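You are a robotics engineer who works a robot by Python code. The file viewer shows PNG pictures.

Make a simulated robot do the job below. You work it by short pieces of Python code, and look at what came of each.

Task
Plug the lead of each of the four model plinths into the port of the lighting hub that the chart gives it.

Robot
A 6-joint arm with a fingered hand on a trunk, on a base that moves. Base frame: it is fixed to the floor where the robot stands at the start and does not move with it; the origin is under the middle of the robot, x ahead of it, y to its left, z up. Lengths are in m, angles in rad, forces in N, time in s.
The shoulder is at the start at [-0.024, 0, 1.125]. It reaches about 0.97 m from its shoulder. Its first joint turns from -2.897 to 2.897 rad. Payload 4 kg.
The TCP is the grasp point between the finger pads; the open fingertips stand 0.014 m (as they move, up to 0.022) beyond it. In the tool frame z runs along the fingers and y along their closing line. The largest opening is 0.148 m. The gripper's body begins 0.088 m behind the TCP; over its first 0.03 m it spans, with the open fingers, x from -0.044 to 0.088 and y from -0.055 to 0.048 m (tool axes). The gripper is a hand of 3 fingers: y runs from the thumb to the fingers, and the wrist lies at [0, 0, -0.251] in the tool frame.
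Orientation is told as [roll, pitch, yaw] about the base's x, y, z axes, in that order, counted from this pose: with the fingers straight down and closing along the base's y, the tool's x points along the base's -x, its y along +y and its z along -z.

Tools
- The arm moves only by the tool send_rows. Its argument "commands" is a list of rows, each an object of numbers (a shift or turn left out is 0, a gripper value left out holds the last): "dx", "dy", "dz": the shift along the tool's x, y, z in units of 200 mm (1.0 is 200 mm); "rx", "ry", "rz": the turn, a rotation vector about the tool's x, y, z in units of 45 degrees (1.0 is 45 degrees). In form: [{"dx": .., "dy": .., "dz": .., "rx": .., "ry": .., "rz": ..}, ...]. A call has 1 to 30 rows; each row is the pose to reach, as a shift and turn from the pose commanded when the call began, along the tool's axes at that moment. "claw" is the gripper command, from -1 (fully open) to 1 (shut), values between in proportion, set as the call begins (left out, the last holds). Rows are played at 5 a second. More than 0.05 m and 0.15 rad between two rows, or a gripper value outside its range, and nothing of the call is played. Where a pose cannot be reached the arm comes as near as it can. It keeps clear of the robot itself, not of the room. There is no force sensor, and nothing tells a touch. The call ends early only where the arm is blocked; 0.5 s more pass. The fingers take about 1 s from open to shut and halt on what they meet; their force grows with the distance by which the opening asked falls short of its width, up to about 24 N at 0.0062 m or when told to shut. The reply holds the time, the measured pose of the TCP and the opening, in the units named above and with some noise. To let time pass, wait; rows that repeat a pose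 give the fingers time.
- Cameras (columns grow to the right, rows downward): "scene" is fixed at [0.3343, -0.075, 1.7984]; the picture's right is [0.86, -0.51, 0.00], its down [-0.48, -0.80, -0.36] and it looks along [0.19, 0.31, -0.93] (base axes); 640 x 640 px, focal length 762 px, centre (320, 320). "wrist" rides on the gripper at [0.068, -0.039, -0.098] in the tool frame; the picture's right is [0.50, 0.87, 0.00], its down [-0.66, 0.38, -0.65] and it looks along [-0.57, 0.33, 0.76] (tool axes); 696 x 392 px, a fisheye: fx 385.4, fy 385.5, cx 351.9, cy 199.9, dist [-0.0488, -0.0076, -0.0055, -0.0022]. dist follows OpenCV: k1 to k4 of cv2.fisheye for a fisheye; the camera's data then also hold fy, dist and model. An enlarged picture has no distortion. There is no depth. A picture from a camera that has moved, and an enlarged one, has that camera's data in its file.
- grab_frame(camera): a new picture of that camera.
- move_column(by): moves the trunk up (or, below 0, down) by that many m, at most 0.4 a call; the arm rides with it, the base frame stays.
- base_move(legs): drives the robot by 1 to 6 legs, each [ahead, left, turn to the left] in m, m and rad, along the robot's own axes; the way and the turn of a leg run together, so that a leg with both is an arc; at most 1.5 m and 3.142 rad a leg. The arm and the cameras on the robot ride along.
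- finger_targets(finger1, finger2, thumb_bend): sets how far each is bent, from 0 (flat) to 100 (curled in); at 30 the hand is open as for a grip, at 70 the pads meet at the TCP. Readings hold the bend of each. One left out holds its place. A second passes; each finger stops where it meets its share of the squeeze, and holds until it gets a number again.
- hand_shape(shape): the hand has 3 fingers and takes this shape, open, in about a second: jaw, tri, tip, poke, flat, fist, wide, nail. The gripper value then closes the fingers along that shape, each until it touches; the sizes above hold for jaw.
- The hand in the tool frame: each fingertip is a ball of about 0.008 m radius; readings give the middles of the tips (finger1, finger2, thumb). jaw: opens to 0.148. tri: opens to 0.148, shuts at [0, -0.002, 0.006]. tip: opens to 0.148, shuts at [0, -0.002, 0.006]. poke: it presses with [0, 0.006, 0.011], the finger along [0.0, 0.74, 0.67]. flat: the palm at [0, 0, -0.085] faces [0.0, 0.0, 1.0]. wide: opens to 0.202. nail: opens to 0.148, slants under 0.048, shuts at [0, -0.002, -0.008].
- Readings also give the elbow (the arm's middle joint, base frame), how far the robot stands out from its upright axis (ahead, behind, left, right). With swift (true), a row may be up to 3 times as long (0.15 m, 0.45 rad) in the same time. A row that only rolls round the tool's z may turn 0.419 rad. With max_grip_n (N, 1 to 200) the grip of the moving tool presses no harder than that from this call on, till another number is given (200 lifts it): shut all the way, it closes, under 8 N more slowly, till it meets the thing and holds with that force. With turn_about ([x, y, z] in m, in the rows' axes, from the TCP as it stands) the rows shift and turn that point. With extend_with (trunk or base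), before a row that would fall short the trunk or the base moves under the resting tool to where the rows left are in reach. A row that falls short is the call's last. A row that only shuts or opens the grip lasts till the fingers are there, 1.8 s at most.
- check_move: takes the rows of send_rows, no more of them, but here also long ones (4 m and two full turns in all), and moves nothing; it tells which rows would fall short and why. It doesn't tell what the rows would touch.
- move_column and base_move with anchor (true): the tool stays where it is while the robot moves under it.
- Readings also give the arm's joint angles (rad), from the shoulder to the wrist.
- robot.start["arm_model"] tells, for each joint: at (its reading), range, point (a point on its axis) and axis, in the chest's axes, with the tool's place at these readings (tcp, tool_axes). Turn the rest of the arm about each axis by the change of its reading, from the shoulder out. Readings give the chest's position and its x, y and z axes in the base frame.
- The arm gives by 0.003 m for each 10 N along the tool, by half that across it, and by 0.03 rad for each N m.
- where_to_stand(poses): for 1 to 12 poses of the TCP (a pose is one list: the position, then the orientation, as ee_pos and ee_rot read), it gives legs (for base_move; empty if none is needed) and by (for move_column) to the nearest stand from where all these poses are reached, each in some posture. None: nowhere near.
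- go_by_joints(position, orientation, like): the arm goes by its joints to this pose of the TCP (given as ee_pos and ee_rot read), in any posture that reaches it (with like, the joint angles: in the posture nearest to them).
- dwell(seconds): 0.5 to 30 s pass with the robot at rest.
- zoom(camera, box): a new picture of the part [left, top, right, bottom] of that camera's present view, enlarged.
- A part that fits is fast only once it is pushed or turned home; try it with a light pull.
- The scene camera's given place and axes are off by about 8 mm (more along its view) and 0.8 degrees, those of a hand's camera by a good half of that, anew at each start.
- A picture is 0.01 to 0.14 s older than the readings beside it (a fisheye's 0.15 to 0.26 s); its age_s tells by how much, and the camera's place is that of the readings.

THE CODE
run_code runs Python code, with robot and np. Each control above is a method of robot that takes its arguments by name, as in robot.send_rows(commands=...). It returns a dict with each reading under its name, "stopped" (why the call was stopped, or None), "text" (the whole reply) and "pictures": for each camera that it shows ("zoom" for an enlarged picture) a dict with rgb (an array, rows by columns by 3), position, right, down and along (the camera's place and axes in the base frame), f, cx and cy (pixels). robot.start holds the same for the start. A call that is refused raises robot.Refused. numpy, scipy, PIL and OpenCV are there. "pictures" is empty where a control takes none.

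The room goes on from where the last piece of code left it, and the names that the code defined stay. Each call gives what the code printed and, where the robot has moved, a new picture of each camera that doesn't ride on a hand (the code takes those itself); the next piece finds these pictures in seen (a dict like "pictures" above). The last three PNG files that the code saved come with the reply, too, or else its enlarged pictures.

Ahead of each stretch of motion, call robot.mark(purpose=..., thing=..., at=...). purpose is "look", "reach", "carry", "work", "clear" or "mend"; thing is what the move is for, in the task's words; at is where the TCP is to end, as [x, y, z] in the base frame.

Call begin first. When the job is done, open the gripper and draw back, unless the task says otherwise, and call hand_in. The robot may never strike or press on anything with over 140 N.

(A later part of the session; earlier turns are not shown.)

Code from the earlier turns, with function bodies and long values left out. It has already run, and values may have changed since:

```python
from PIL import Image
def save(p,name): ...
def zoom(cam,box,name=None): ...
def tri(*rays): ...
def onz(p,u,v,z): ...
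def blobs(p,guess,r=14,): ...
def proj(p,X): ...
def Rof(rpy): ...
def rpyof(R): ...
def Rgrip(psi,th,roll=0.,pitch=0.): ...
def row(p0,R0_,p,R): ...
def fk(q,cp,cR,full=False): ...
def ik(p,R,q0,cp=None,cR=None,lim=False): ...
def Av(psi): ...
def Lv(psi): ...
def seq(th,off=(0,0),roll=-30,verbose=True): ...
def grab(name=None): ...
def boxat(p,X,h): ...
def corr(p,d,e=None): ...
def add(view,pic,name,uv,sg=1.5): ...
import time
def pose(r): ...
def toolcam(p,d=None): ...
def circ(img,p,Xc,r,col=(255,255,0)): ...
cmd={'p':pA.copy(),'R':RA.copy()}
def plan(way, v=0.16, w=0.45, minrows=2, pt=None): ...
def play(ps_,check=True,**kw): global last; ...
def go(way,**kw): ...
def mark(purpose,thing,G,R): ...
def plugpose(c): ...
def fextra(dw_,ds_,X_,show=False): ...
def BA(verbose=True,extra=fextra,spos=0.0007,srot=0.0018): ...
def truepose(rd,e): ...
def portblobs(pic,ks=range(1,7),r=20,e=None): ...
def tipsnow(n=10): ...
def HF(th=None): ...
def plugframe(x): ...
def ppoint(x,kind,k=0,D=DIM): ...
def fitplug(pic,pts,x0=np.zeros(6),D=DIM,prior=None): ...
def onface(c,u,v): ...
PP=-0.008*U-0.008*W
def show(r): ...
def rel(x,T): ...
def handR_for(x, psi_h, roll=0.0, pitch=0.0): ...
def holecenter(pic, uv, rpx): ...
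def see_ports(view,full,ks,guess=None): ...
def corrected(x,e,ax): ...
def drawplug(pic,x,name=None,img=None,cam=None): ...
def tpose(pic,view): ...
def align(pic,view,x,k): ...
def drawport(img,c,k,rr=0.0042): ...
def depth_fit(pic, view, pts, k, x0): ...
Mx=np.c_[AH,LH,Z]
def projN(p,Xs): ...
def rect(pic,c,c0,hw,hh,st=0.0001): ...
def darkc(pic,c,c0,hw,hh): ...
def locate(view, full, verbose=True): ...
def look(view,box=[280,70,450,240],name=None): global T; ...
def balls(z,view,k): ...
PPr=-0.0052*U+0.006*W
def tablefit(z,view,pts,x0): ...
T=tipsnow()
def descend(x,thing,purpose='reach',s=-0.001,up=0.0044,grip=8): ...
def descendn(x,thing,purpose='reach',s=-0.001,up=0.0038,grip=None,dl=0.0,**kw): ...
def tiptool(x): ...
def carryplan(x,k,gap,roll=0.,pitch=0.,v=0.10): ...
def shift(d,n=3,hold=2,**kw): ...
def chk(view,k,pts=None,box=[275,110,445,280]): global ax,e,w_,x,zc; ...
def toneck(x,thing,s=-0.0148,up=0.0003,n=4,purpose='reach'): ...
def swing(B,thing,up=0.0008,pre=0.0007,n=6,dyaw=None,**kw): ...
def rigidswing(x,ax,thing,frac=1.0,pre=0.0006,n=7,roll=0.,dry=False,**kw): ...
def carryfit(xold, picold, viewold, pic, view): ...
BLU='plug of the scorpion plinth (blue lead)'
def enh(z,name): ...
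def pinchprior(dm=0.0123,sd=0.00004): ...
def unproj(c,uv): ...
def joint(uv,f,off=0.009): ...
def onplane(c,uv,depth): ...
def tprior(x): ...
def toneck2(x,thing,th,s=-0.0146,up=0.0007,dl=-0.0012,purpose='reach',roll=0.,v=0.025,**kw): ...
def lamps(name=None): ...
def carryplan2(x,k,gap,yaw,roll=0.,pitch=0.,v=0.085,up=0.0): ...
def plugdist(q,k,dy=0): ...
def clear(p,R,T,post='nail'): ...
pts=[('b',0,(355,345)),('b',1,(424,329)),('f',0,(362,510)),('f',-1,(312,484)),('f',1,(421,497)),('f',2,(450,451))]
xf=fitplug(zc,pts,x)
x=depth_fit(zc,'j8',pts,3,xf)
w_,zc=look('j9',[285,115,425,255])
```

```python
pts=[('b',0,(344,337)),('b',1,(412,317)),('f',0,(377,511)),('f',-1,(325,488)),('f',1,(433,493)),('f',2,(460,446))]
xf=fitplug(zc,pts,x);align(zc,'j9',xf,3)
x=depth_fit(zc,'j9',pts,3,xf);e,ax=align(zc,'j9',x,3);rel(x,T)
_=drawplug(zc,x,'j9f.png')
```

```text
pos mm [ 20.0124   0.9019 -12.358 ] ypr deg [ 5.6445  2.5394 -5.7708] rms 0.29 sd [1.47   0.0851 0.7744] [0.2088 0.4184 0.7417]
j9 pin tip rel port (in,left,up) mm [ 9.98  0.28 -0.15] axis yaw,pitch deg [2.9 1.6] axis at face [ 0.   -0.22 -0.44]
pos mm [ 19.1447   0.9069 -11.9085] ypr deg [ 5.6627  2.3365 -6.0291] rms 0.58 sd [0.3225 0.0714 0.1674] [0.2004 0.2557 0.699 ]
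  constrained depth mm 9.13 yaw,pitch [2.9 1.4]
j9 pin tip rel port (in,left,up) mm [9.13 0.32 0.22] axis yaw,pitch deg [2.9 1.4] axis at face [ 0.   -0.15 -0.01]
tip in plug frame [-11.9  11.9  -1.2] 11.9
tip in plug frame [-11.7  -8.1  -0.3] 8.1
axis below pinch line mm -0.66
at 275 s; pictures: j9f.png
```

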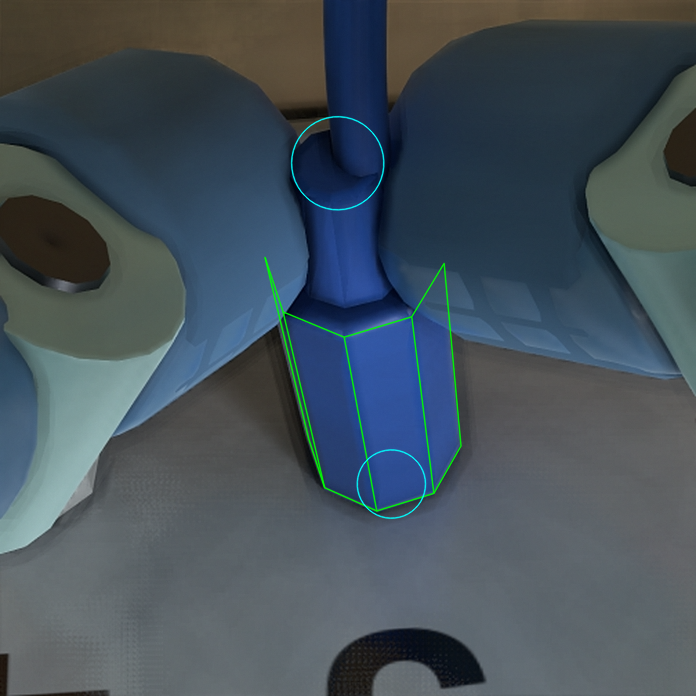

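```python
shift([1.2,1.0,0.7],n=2,hold=2)
w_,zc=look('k1',[285,115,425,255]);balls(zc,'k1',3);enh(zc,'k1e.png')
```

```text
rows 4 stopped None t 276.2 | meas-cmd mm [-2.2175 -3.8723 -0.8566] mrad [-4.2208  2.3535 -1.065 ]
  pinch [0.555  0.2899 0.8466] q [-0.375, 0.848, 0.0, 1.431, -2.712, -0.524, 1.084] tips [[0.0103, 0.0068, 0.0073], [-0.0958, 0.0554, -0.0134], [-0.0002, -0.0094, 0.0046]] [67.0, 4.0, 68.0] chest [-0.0544, -0.0016, 1.13]
t 276.2 meas-cmd [-2.2175 -3.8723 -0.8566] [-4.2208  2.3535 -1.065 ] bend [67.0, 4.0, 68.0] width 0.0049
[[-5.5, 11.0, 7.3], [-4.5, -8.2, 4.6]]
true-cmd [-5.31 -0.21 -0.98] balls rel port [[-27.7, 10.1, -0.6], [-29.2, -9.6, 0.3]] mid [-28.48   0.25  -0.14]
at 276 s; pictures: scene, zk1.png, k1e.png
```

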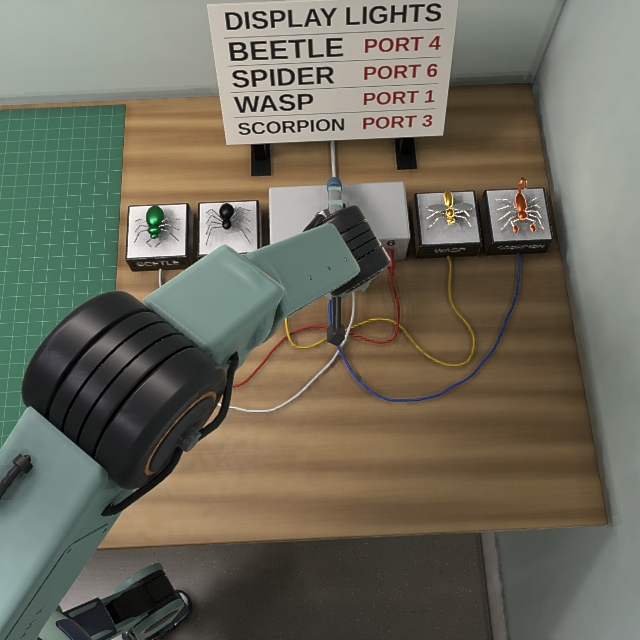

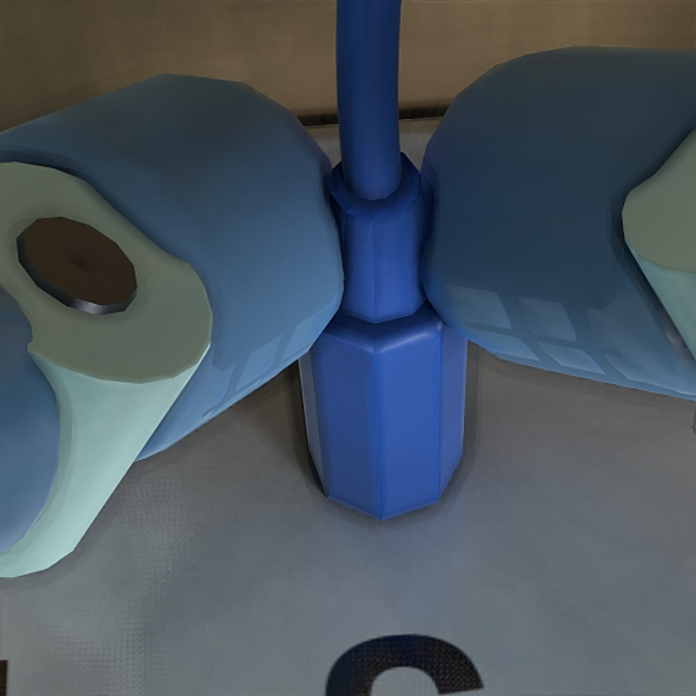

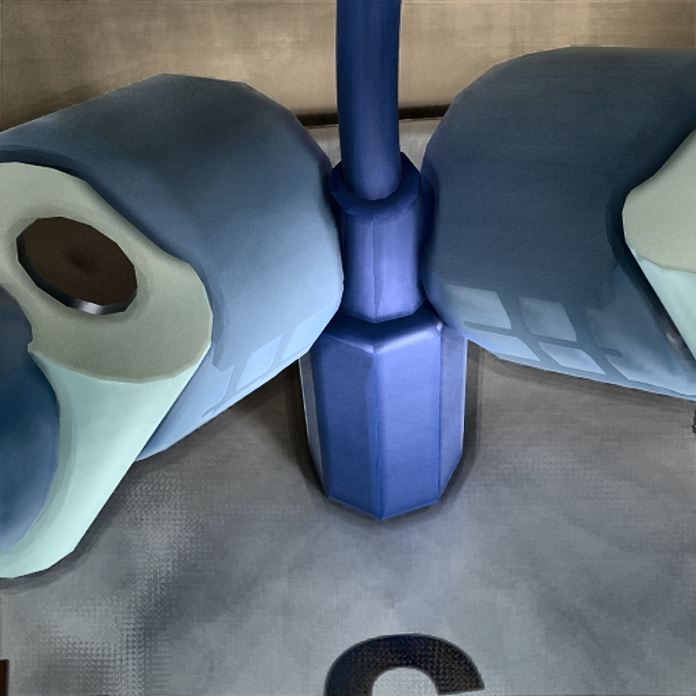

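```python
pts=[('b',0,(375,354)),('b',1,(443,333)),('f',0,(382,520)),('f',-1,(329,497)),('f',1,(438,502)),('f',2,(463,453))]
xf=fitplug(zc,pts,x);align(zc,'k1',xf,3)
x=depth_fit(zc,'k1',pts,3,xf);e,ax=align(zc,'k1',x,3);rel(x,T)
_=drawplug(zc,x,'k1f.png')
```

```text
pos mm [ 19.195    2.0894 -10.9281] ypr deg [ 1.9782  1.1147 -3.6066] rms 0.37 sd [1.4378 0.0917 0.7463] [0.2029 0.3878 0.7207]
k1 pin tip rel port (in,left,up) mm [8.45 0.   0.4 ] axis yaw,pitch deg [-0.7 -0.1] axis at face [0.   0.11 0.42]
pos mm [ 20.0269   2.1027 -11.3561] ypr deg [ 1.9428  1.289  -3.4427] rms 0.52 sd [0.3386 0.0711 0.1722] [0.2006 0.253  0.6936]
  constrained depth mm 9.27 yaw,pitch [-0.8  0. ]
k1 pin tip rel port (in,left,up) mm [ 9.27 -0.02  0.03] axis yaw,pitch deg [-0.8  0. ] axis at face [0.   0.11 0.02]
tip in plug frame [-11.4   9.6  -1.1] 9.6
tip in plug frame [-12.7 -10.1   0.8] 10.1
axis below pinch line mm -0.15
at 276 s; pictures: k1f.png
```

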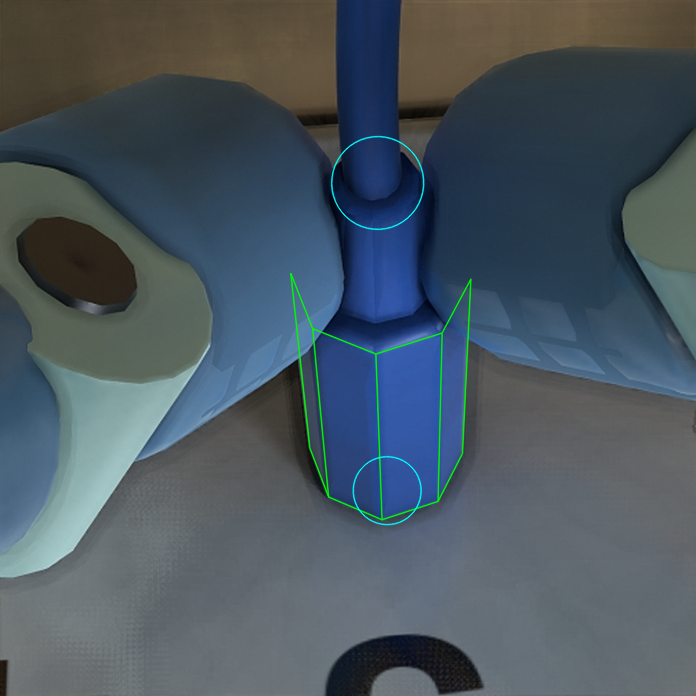

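```python
robot.mark(purpose='work',thing=BLU,at=[float(v) for v in cmd['p']+Mx@np.array([-0.0088,0.0003,-0.0013])])
shift([-8.8,0.3,-1.3],n=4,hold=2)
w_,zc=look('k2',[285,115,425,255]);balls(zc,'k2',3);enh(zc,'k2e.png')
```

```text
rows 6 stopped None t 277.5 | meas-cmd mm [-0.932  -1.437  -0.6566] mrad [-0.2524 -1.2467  3.4953]
  pinch [0.5519 0.2847 0.8454] q [-0.368, 0.838, 0.0, 1.459, -2.688, -0.506, 1.052] tips [[0.0071, 0.0097, 0.007], [-0.0958, 0.0554, -0.0134], [-0.0004, -0.0066, 0.0038]] [68.0, 4.0, 69.0] chest [-0.0537, -0.001, 1.1296]
t 277.5 meas-cmd [-0.932  -1.437  -0.6566] [-0.2524 -1.2467  3.4953] bend [68.0, 4.0, 69.0] width 0.0038
[[-1.3, 12.0, 7.0], [-3.0, -5.9, 3.8]]
true-cmd [-0.93  0.47 -0.75] balls rel port [[-28.1, 12.0, -0.3], [-32.4, -6.2, 0.8]] mid [-30.27   2.9    0.27]
at 278 s; pictures: scene, zk2.png, k2e.png
```

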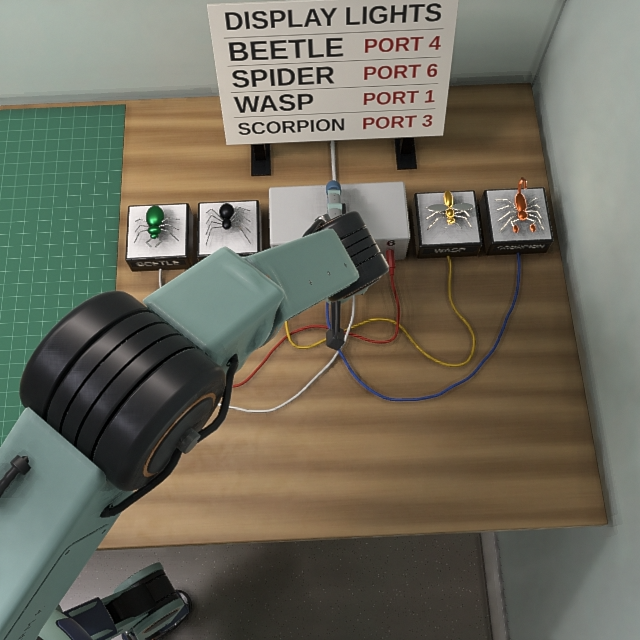

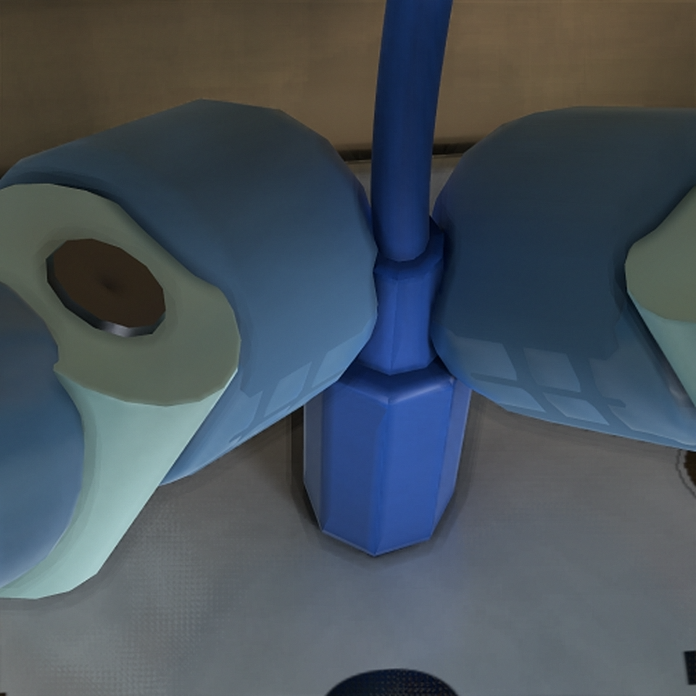

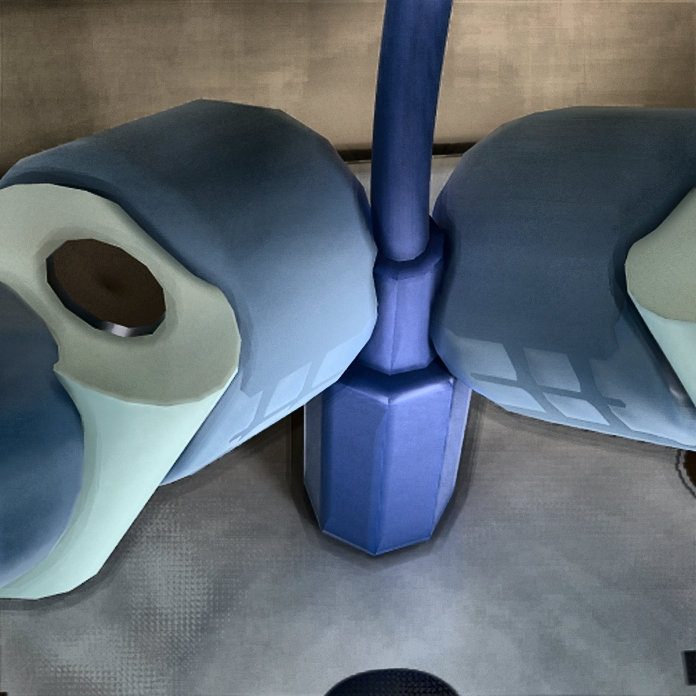

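```python
pts=[('b',0,(388,403)),('b',1,(453,381)),('f',0,(374,555)),('f',-1,(321,531)),('f',1,(430,539)),('f',2,(454,491))]
xf=fitplug(zc,pts,x);align(zc,'k2',xf,3)
x=depth_fit(zc,'k2',pts,3,xf);e,ax=align(zc,'k2',x,3);rel(x,T)
_=drawplug(zc,x,'k2f.png')
```

```text
pos mm [22.0176  2.4046 -9.0659] ypr deg [-1.186   0.5725 -3.478 ] rms 0.62 sd [1.4823 0.0943 0.7275] [0.2114 0.3682 0.7189]
k2 pin tip rel port (in,left,up) mm [ 6.87 -0.3   1.02] axis yaw,pitch deg [-3.8 -0.5] axis at face [0.   0.16 1.09]
pos mm [ 24.2614   2.4495 -10.1614] ypr deg [-1.3343  0.9816 -3.0969] rms 1.15 sd [0.3586 0.0723 0.1724] [0.2068 0.2543 0.7026]
  constrained depth mm 9.09 yaw,pitch [-4.  -0.1]
k2 pin tip rel port (in,left,up) mm [ 9.09 -0.38  0.07] axis yaw,pitch deg [-4.  -0.1] axis at face [0.   0.25 0.09]
tip in plug frame [-12.3   9.7  -0.9] 9.8
tip in plug frame [-15.3  -8.6   1.1] 8.7
axis below pinch line mm 0.15
at 278 s; pictures: k2f.png
```

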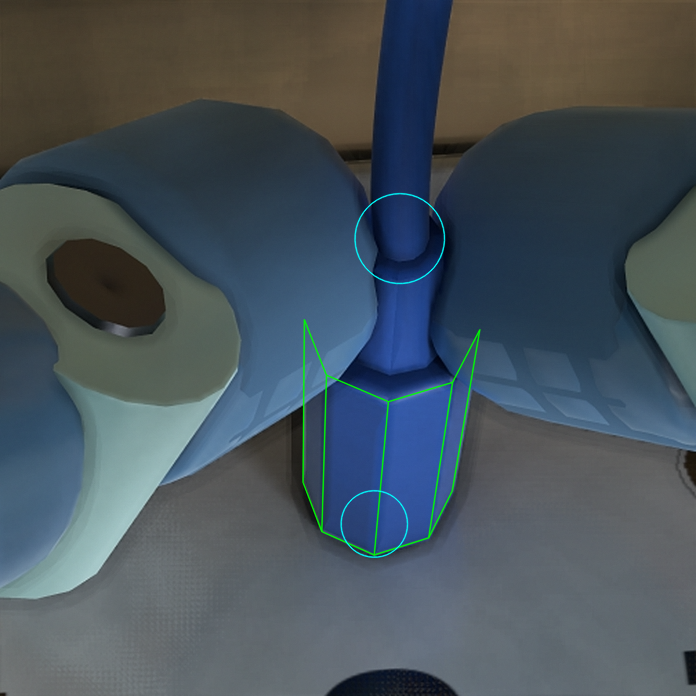

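```python
shift([-1.3,-1.8,0.0],n=2,hold=2)
w_,zc=look('k3',[285,115,425,255]);balls(zc,'k3',3);enh(zc,'k3e.png')
```

```text
rows 4 stopped None t 278.4 | meas-cmd mm [-0.3138  0.1545 -0.3566] mrad [-0.2524 -1.2467  3.4953]
  pinch [0.5535 0.2843 0.8457] q [-0.367, 0.836, 0.0, 1.457, -2.688, -0.51, 1.049] tips [[0.0073, 0.0117, 0.0064], [-0.0958, 0.0554, -0.0134], [0.0004, -0.0059, 0.0045]] [68.0, 4.0, 69.0] chest [-0.054, -0.001, 1.1296]
t 278.4 meas-cmd [-0.3138  0.1545 -0.3566] [-0.2524 -1.2467  3.4953] bend [68.0, 4.0, 69.0] width 0.0039
[[-0.5, 13.8, 6.4], [-3.3, -4.9, 4.5]]
true-cmd [-0.38  1.35  0.07] balls rel port [[-28.4, 11.8, 0.7], [-32.7, -6.3, 1.9]] mid [-30.55   2.77   1.29]
at 278 s; pictures: scene, zk3.png, k3e.png
```

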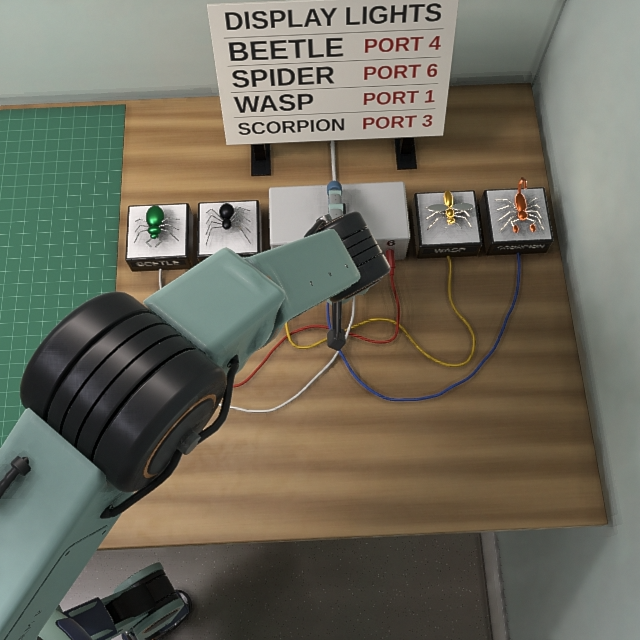

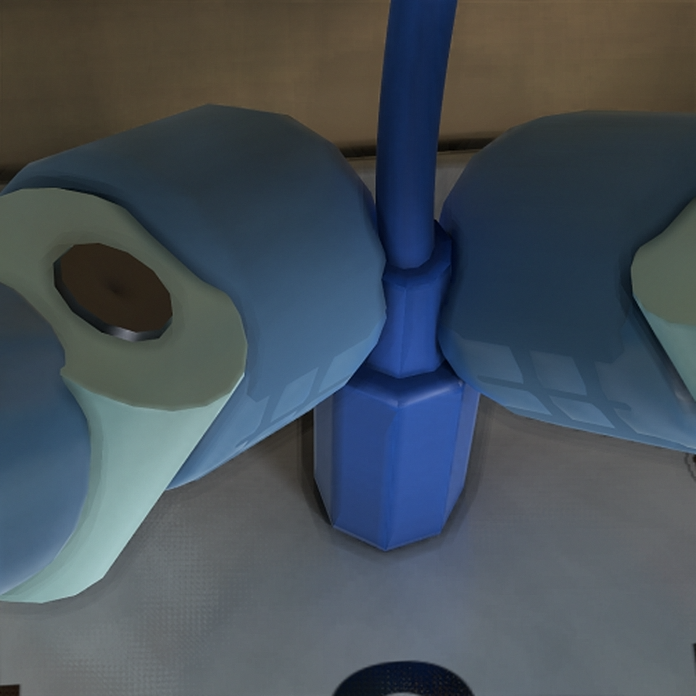

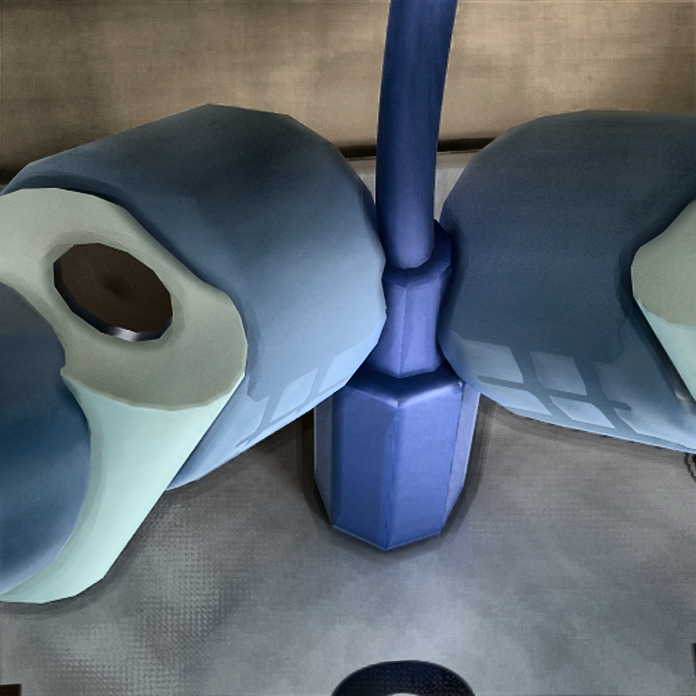

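```python
pts=[('b',0,(398,407)),('b',1,(462,385)),('f',0,(386,550)),('f',-1,(333,526)),('f',1,(441,533)),('f',2,(465,486))]
xf=fitplug(zc,pts,x);align(zc,'k3',xf,3)
x=depth_fit(zc,'k3',pts,3,xf);e,ax=align(zc,'k3',x,3);rel(x,T)
```

```text
pos mm [23.343   3.1864 -9.7355] ypr deg [-0.5953 -0.8037 -3.546 ] rms 0.57 sd [1.5192 0.102  0.7461] [0.2135 0.3565 0.7223]
k3 pin tip rel port (in,left,up) mm [ 7.48 -0.17  0.58] axis yaw,pitch deg [-3.1 -1.9] axis at face [0.   0.24 0.83]
pos mm [ 25.0922   3.2173 -10.5874] ypr deg [-0.7331 -0.5158 -3.1142] rms 1.12 sd [0.3753 0.0729 0.1801] [0.2085 0.2523 0.7023]
  constrained depth mm 9.21 yaw,pitch [-3.3 -1.6]
k3 pin tip rel port (in,left,up) mm [ 9.21 -0.25 -0.17] axis yaw,pitch deg [-3.3 -1.6] axis at face [0.   0.28 0.08]
tip in plug frame [-12.6   9.9  -0.6] 9.9
tip in plug frame [-15.8  -8.4   1.3] 8.5
axis below pinch line mm 0.4
at 278 s; pictures: none, as the robot has not moved
```

```python
robot.mark(purpose='clear',thing=BLU,at=[float(v) for v in cmd['p']+Mx@np.array([-0.028,0.002,0.034])])
last=robot.finger_targets(finger1=63.8,thumb_bend=66.3);show(last);time.sleep(0.3)
w_,zc=look('k4',[285,115,425,255]);balls(zc,'k4',3);enh(zc,'k4e.png')
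p,R=tpose(zc,'k4');print(clear(p,R,T,'std'))
```

```text
t 279.6 meas-cmd [-1.1138 -0.5455 -0.0566] [-0.2537 -1.2464  1.4953] bend [63.0, 4.0, 65.0] width 0.0167
[[-10.6, 18.8, 6.5], [-7.6, -13.2, 6.2]]
true-cmd [-0.02  0.47 -0.19] balls rel port [[-37.0, 17.0, -1.7], [-36.2, -14.6, -2.3]] mid [-36.59   1.23  -1.99]
[np.float64(-0.9), np.float64(19.0)]
at 280 s; pictures: scene, zk4.png, k4e.png
```

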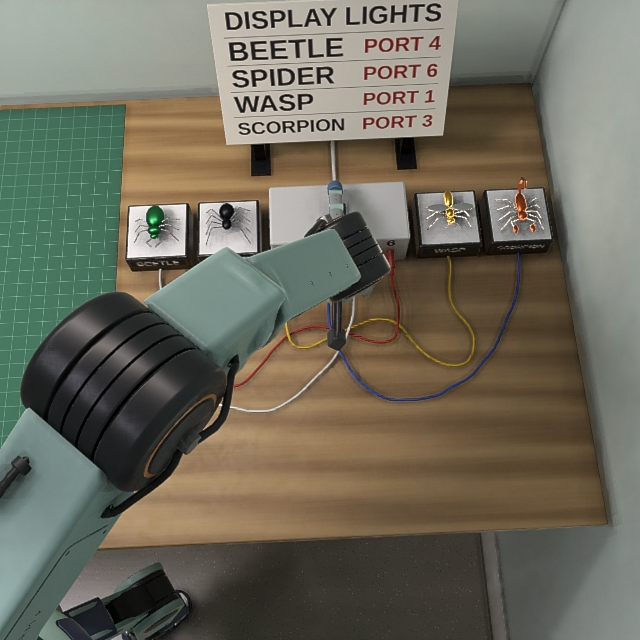

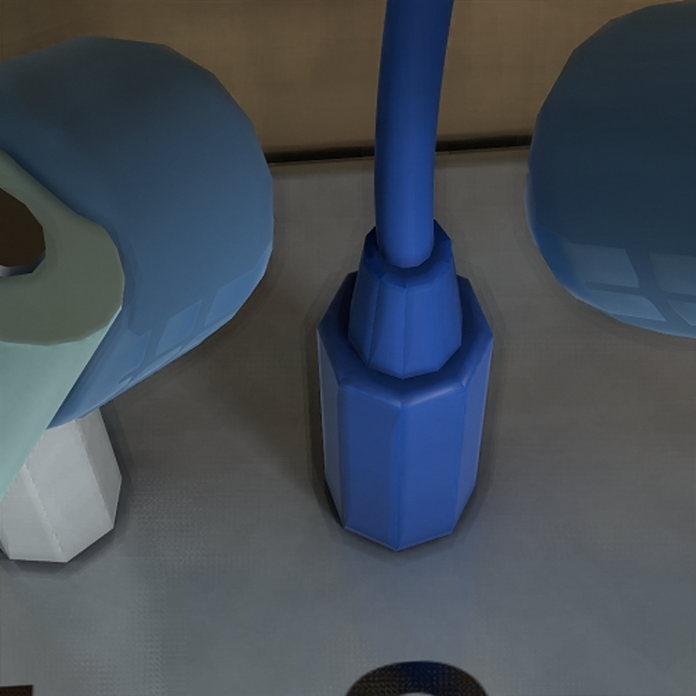

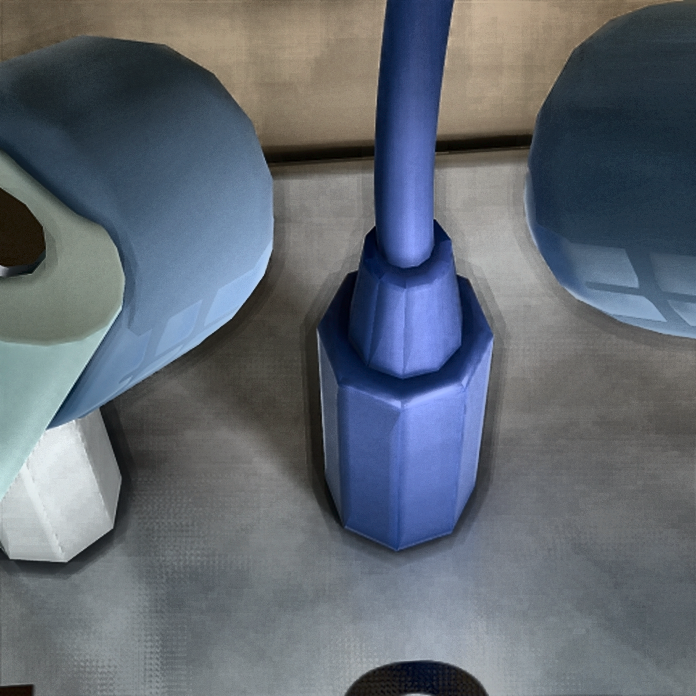

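```python
pts=[('b',0,(402,408)),('b',1,(464,388)),('b',-1,(339,386)),('b',2,(493,336)),('b',-2,(317,331)),('f',0,(397,550)),('f',-1,(344,527)),('f',1,(452,533))]
xf=fitplug(zc,pts,x);align(zc,'k4',xf,3)
x=depth_fit(zc,'k4',pts,3,xf);e,ax=align(zc,'k4',x,3);rel(x,T)
_=drawplug(zc,x,'k4f.png')
print(cmd['p'],cmd['R'],Mx,PP,PPr)
```

```text
pos mm [ 25.4207   3.6282 -10.5538] ypr deg [ 0.8198 -1.0772 -2.649 ] rms 1.11 sd [0.8943 0.0584 0.4478] [0.1979 0.3047 0.5198]
k4 pin tip rel port (in,left,up) mm [ 9.97 -0.17 -0.48] axis yaw,pitch deg [-1.9 -1.9] axis at face [ 0.    0.16 -0.15]
pos mm [ 25.0915   3.6007 -10.3879] ypr deg [ 0.7551 -1.1478 -2.5175] rms 1.1 sd [0.3752 0.0474 0.1793] [0.1809 0.2545 0.4949]
  constrained depth mm 9.64 yaw,pitch [-2. -2.]
k4 pin tip rel port (in,left,up) mm [ 9.64 -0.22 -0.35] axis yaw,pitch deg [-2. -2.] axis at face [ 0.    0.11 -0.01]
tip in plug frame [-21.4  15.5  -3.7] 15.9
tip in plug frame [-19.5 -16.1  -2.7] 16.3
axis below pinch line mm -3.24
[0.5589 0.2931 0.8415] [[-0.8563 -0.4968  0.1415]
 [-0.432   0.839   0.3309]
 [-0.2831  0.2222 -0.933 ]] [[ 0.4682 -0.8836  0.    ]
 [ 0.8836  0.4682  0.    ]
 [ 0.      0.      1.    ]] [ 0.0069 -0.004  -0.008 ] [ 0.0045 -0.0026  0.006 ]
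at 280 s; pictures: k4f.png
```

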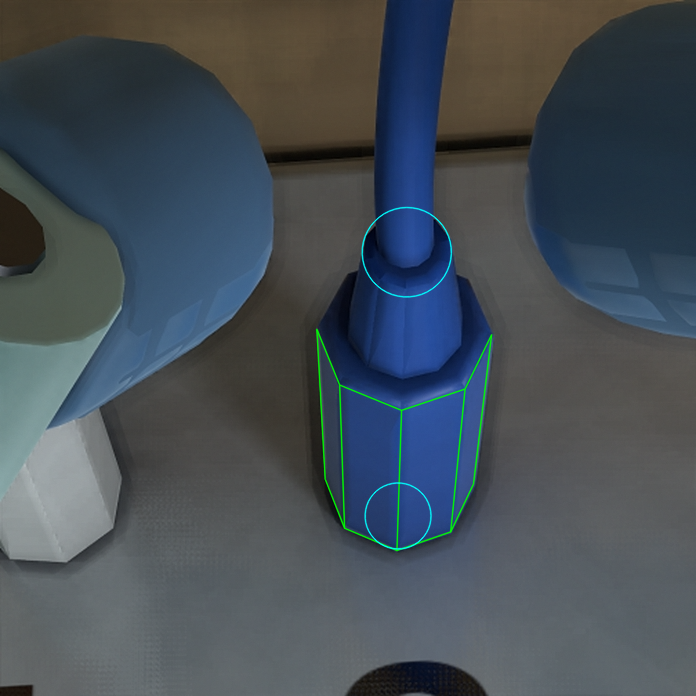

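```python
P0=cmd['p']+cmd['R']@PP;Rk=cmd['R'].copy()
off=lambda d:P0+Mx@np.array(d)*1e-3
end=off([-200,0,190])
robot.mark(purpose='clear',thing=BLU,at=[float(v) for v in end-Rk@PP])
ps_=plan([(off([-3,2.2,8]),Rk),(off([-24,2.5,36]),Rk),(off([-70,2,85]),Rk)],v=0.09,w=0.4)
print(len(ps_),[((p+R@PP-P0)@Mx*1e3).round(1).tolist() for p,R in ps_])
play(ps_)
ps_=plan([(end,Rk)],v=0.16,w=0.4);play(ps_,claw=-1);show(last)
s1=zoom('scene',[275,215,405,305],'fin_hub.png')
s2=zoom('scene',[110,150,570,440],'fin_all.png')
```

```text
9 [[-1.0, 1.0, 3.1], [-5.0, 2.8, 11.9], [-14.9, 3.0, 25.4], [-26.1, 2.5, 38.5], [-37.1, 2.5, 51.3], [-48.5, 2.4, 63.7], [-60.2, 2.2, 75.7], [-67.5, 2.1, 82.7], [-70.0, 2.0, 85.0]]
rows 9 stopped None t 281.7 | meas-cmd mm [-0.3704 -2.4295  0.1434] mrad [-0.2135 -3.4633 -2.79  ]
  pinch [0.5189 0.2208 0.9312] q [-0.286, 0.574, 0.0, 1.688, -2.67, -0.564, 0.97] tips [[0.0179, 0.0091, 0.0063], [-0.0958, 0.0554, -0.0134], [0.0, -0.0152, 0.0062]] [63.0, 4.0, 65.0] chest [-0.0537, -0.001, 1.1296]
rows 8 stopped None t 283.8 | meas-cmd mm [-0.4675  0.7757  1.5434] mrad [-1.1111 -1.678  -0.7882]
  pinch [0.4597 0.1082 1.0376] q [-0.079, 0.227, 0.0, 1.92, -2.667, -0.74, 0.812] tips [[0.0711, 0.0407, 0.006], [-0.0711, 0.041, 0.0064], [0.0, -0.0826, 0.0063]] [30.0, 30.0, 31.0] chest [-0.0537, -0.0009, 1.1296]
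t 283.8 meas-cmd [-0.4675  0.7757  1.5434] [-1.1111 -1.678  -0.7882] bend [30.0, 30.0, 31.0] width 0.1465
[[-41.2, 70.8, 6.0], [-41.3, -71.5, 6.3]]
at 284 s; pictures: scene, fin_hub.png, fin_all.png
```

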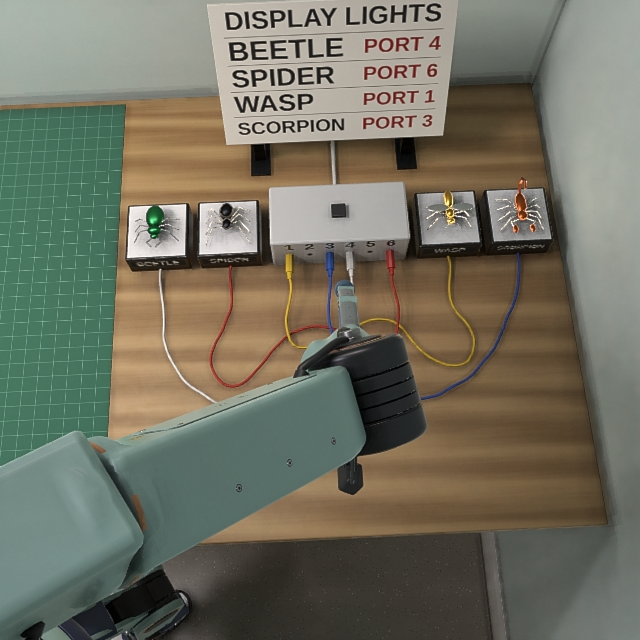

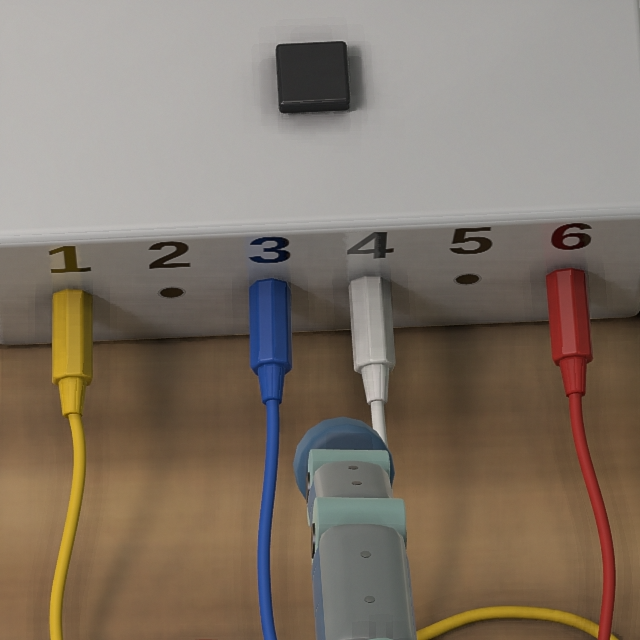

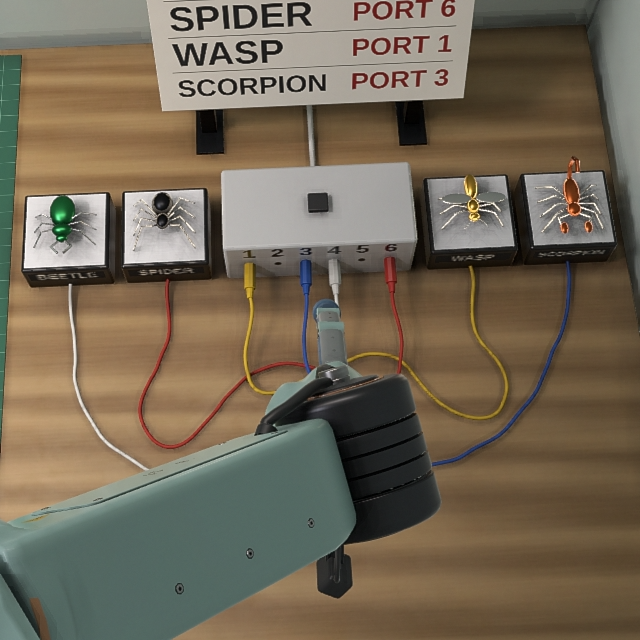

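```python
w=robot.grab_frame(camera='wrist')['pictures']['wrist']
Image.fromarray(w['rgb']).resize((1392,784),Image.LANCZOS).save('fin_w.png')
sb=zoom('scene',[115,185,275,285],'fin_left.png')
sr=zoom('scene',[405,165,565,275],'fin_right.png')
```

```text
at 284 s; pictures: fin_w.png, fin_left.png, fin_right.png
```

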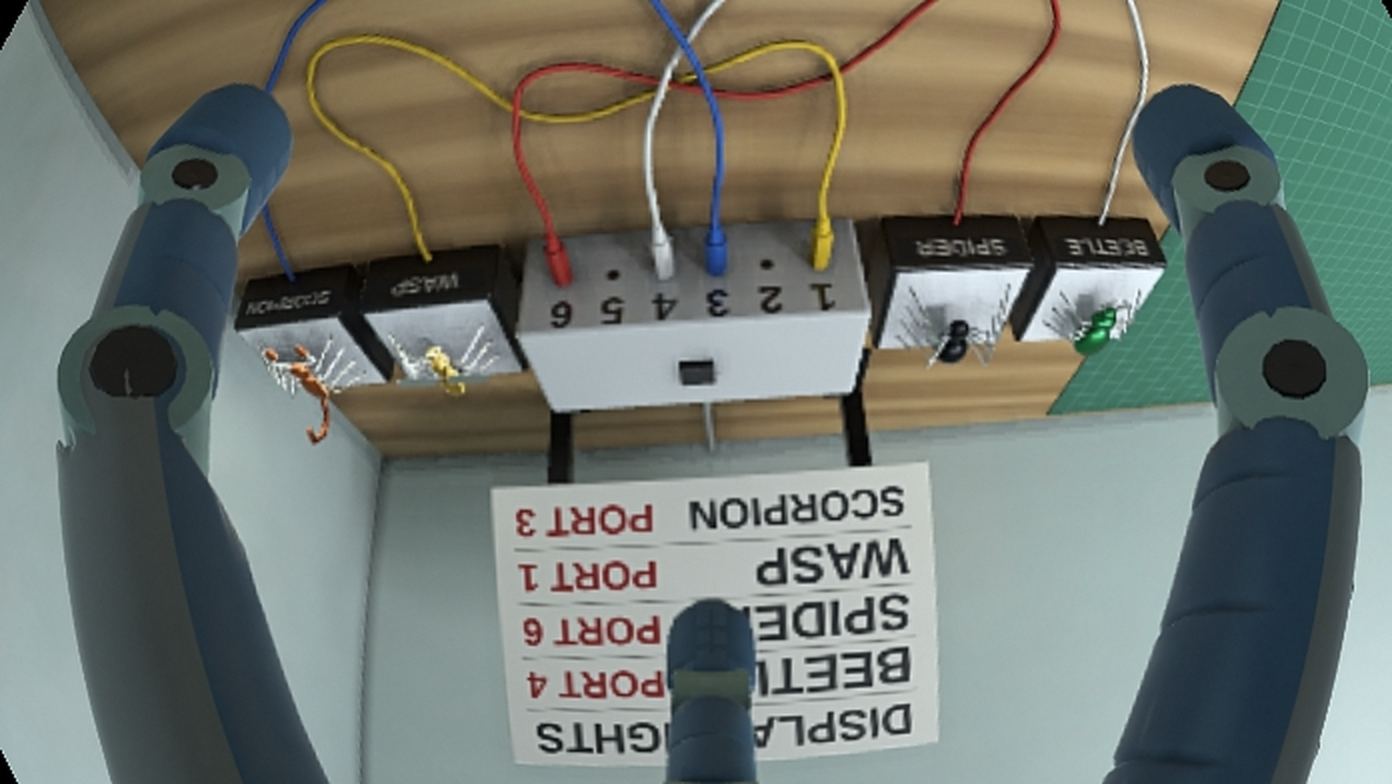

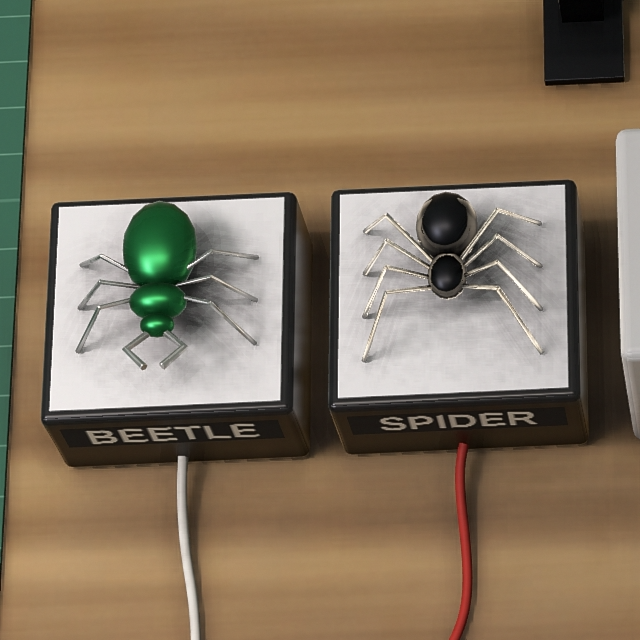

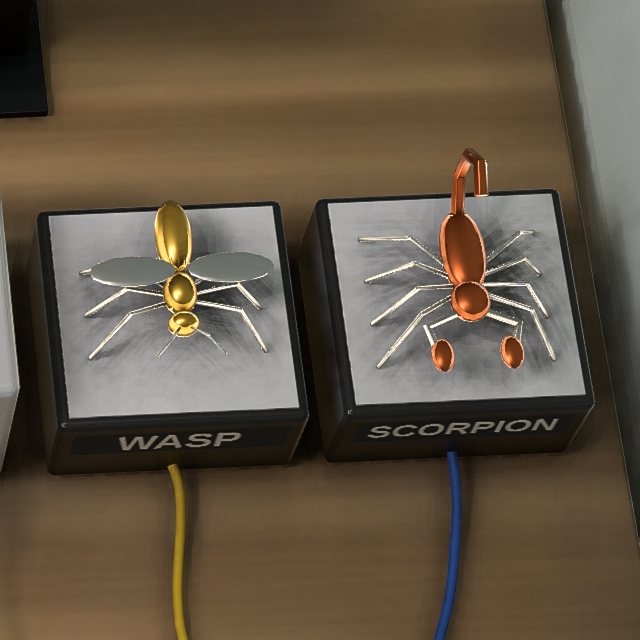

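```python
a=zoom('wrist',[505,100,595,190],'fin_beetle.png')
b=zoom('wrist',[425,100,595,200],'fin_bs.png')
c=zoom('wrist',[310,95,380,165],'fin_34.png')
```

```text
at 284 s; pictures: fin_beetle.png, fin_bs.png, fin_34.png
```

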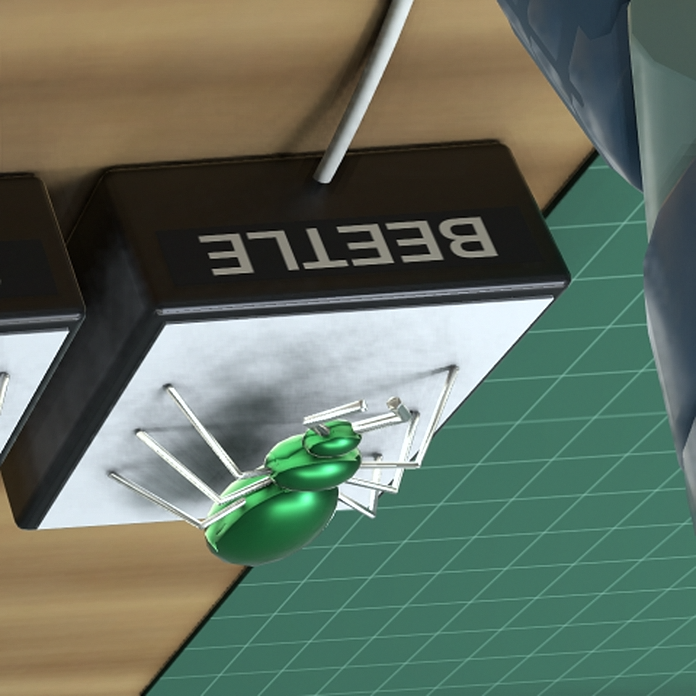

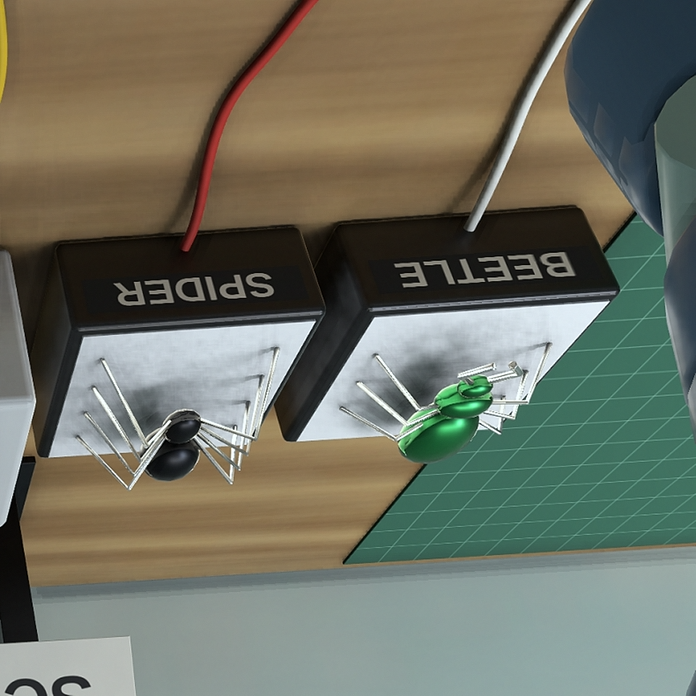

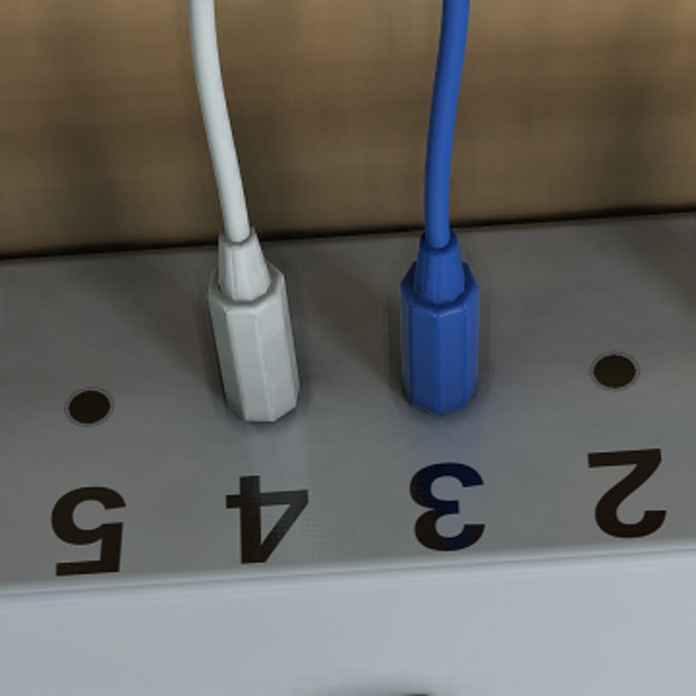

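Request:
hand_in()

```text
Handed in.
```

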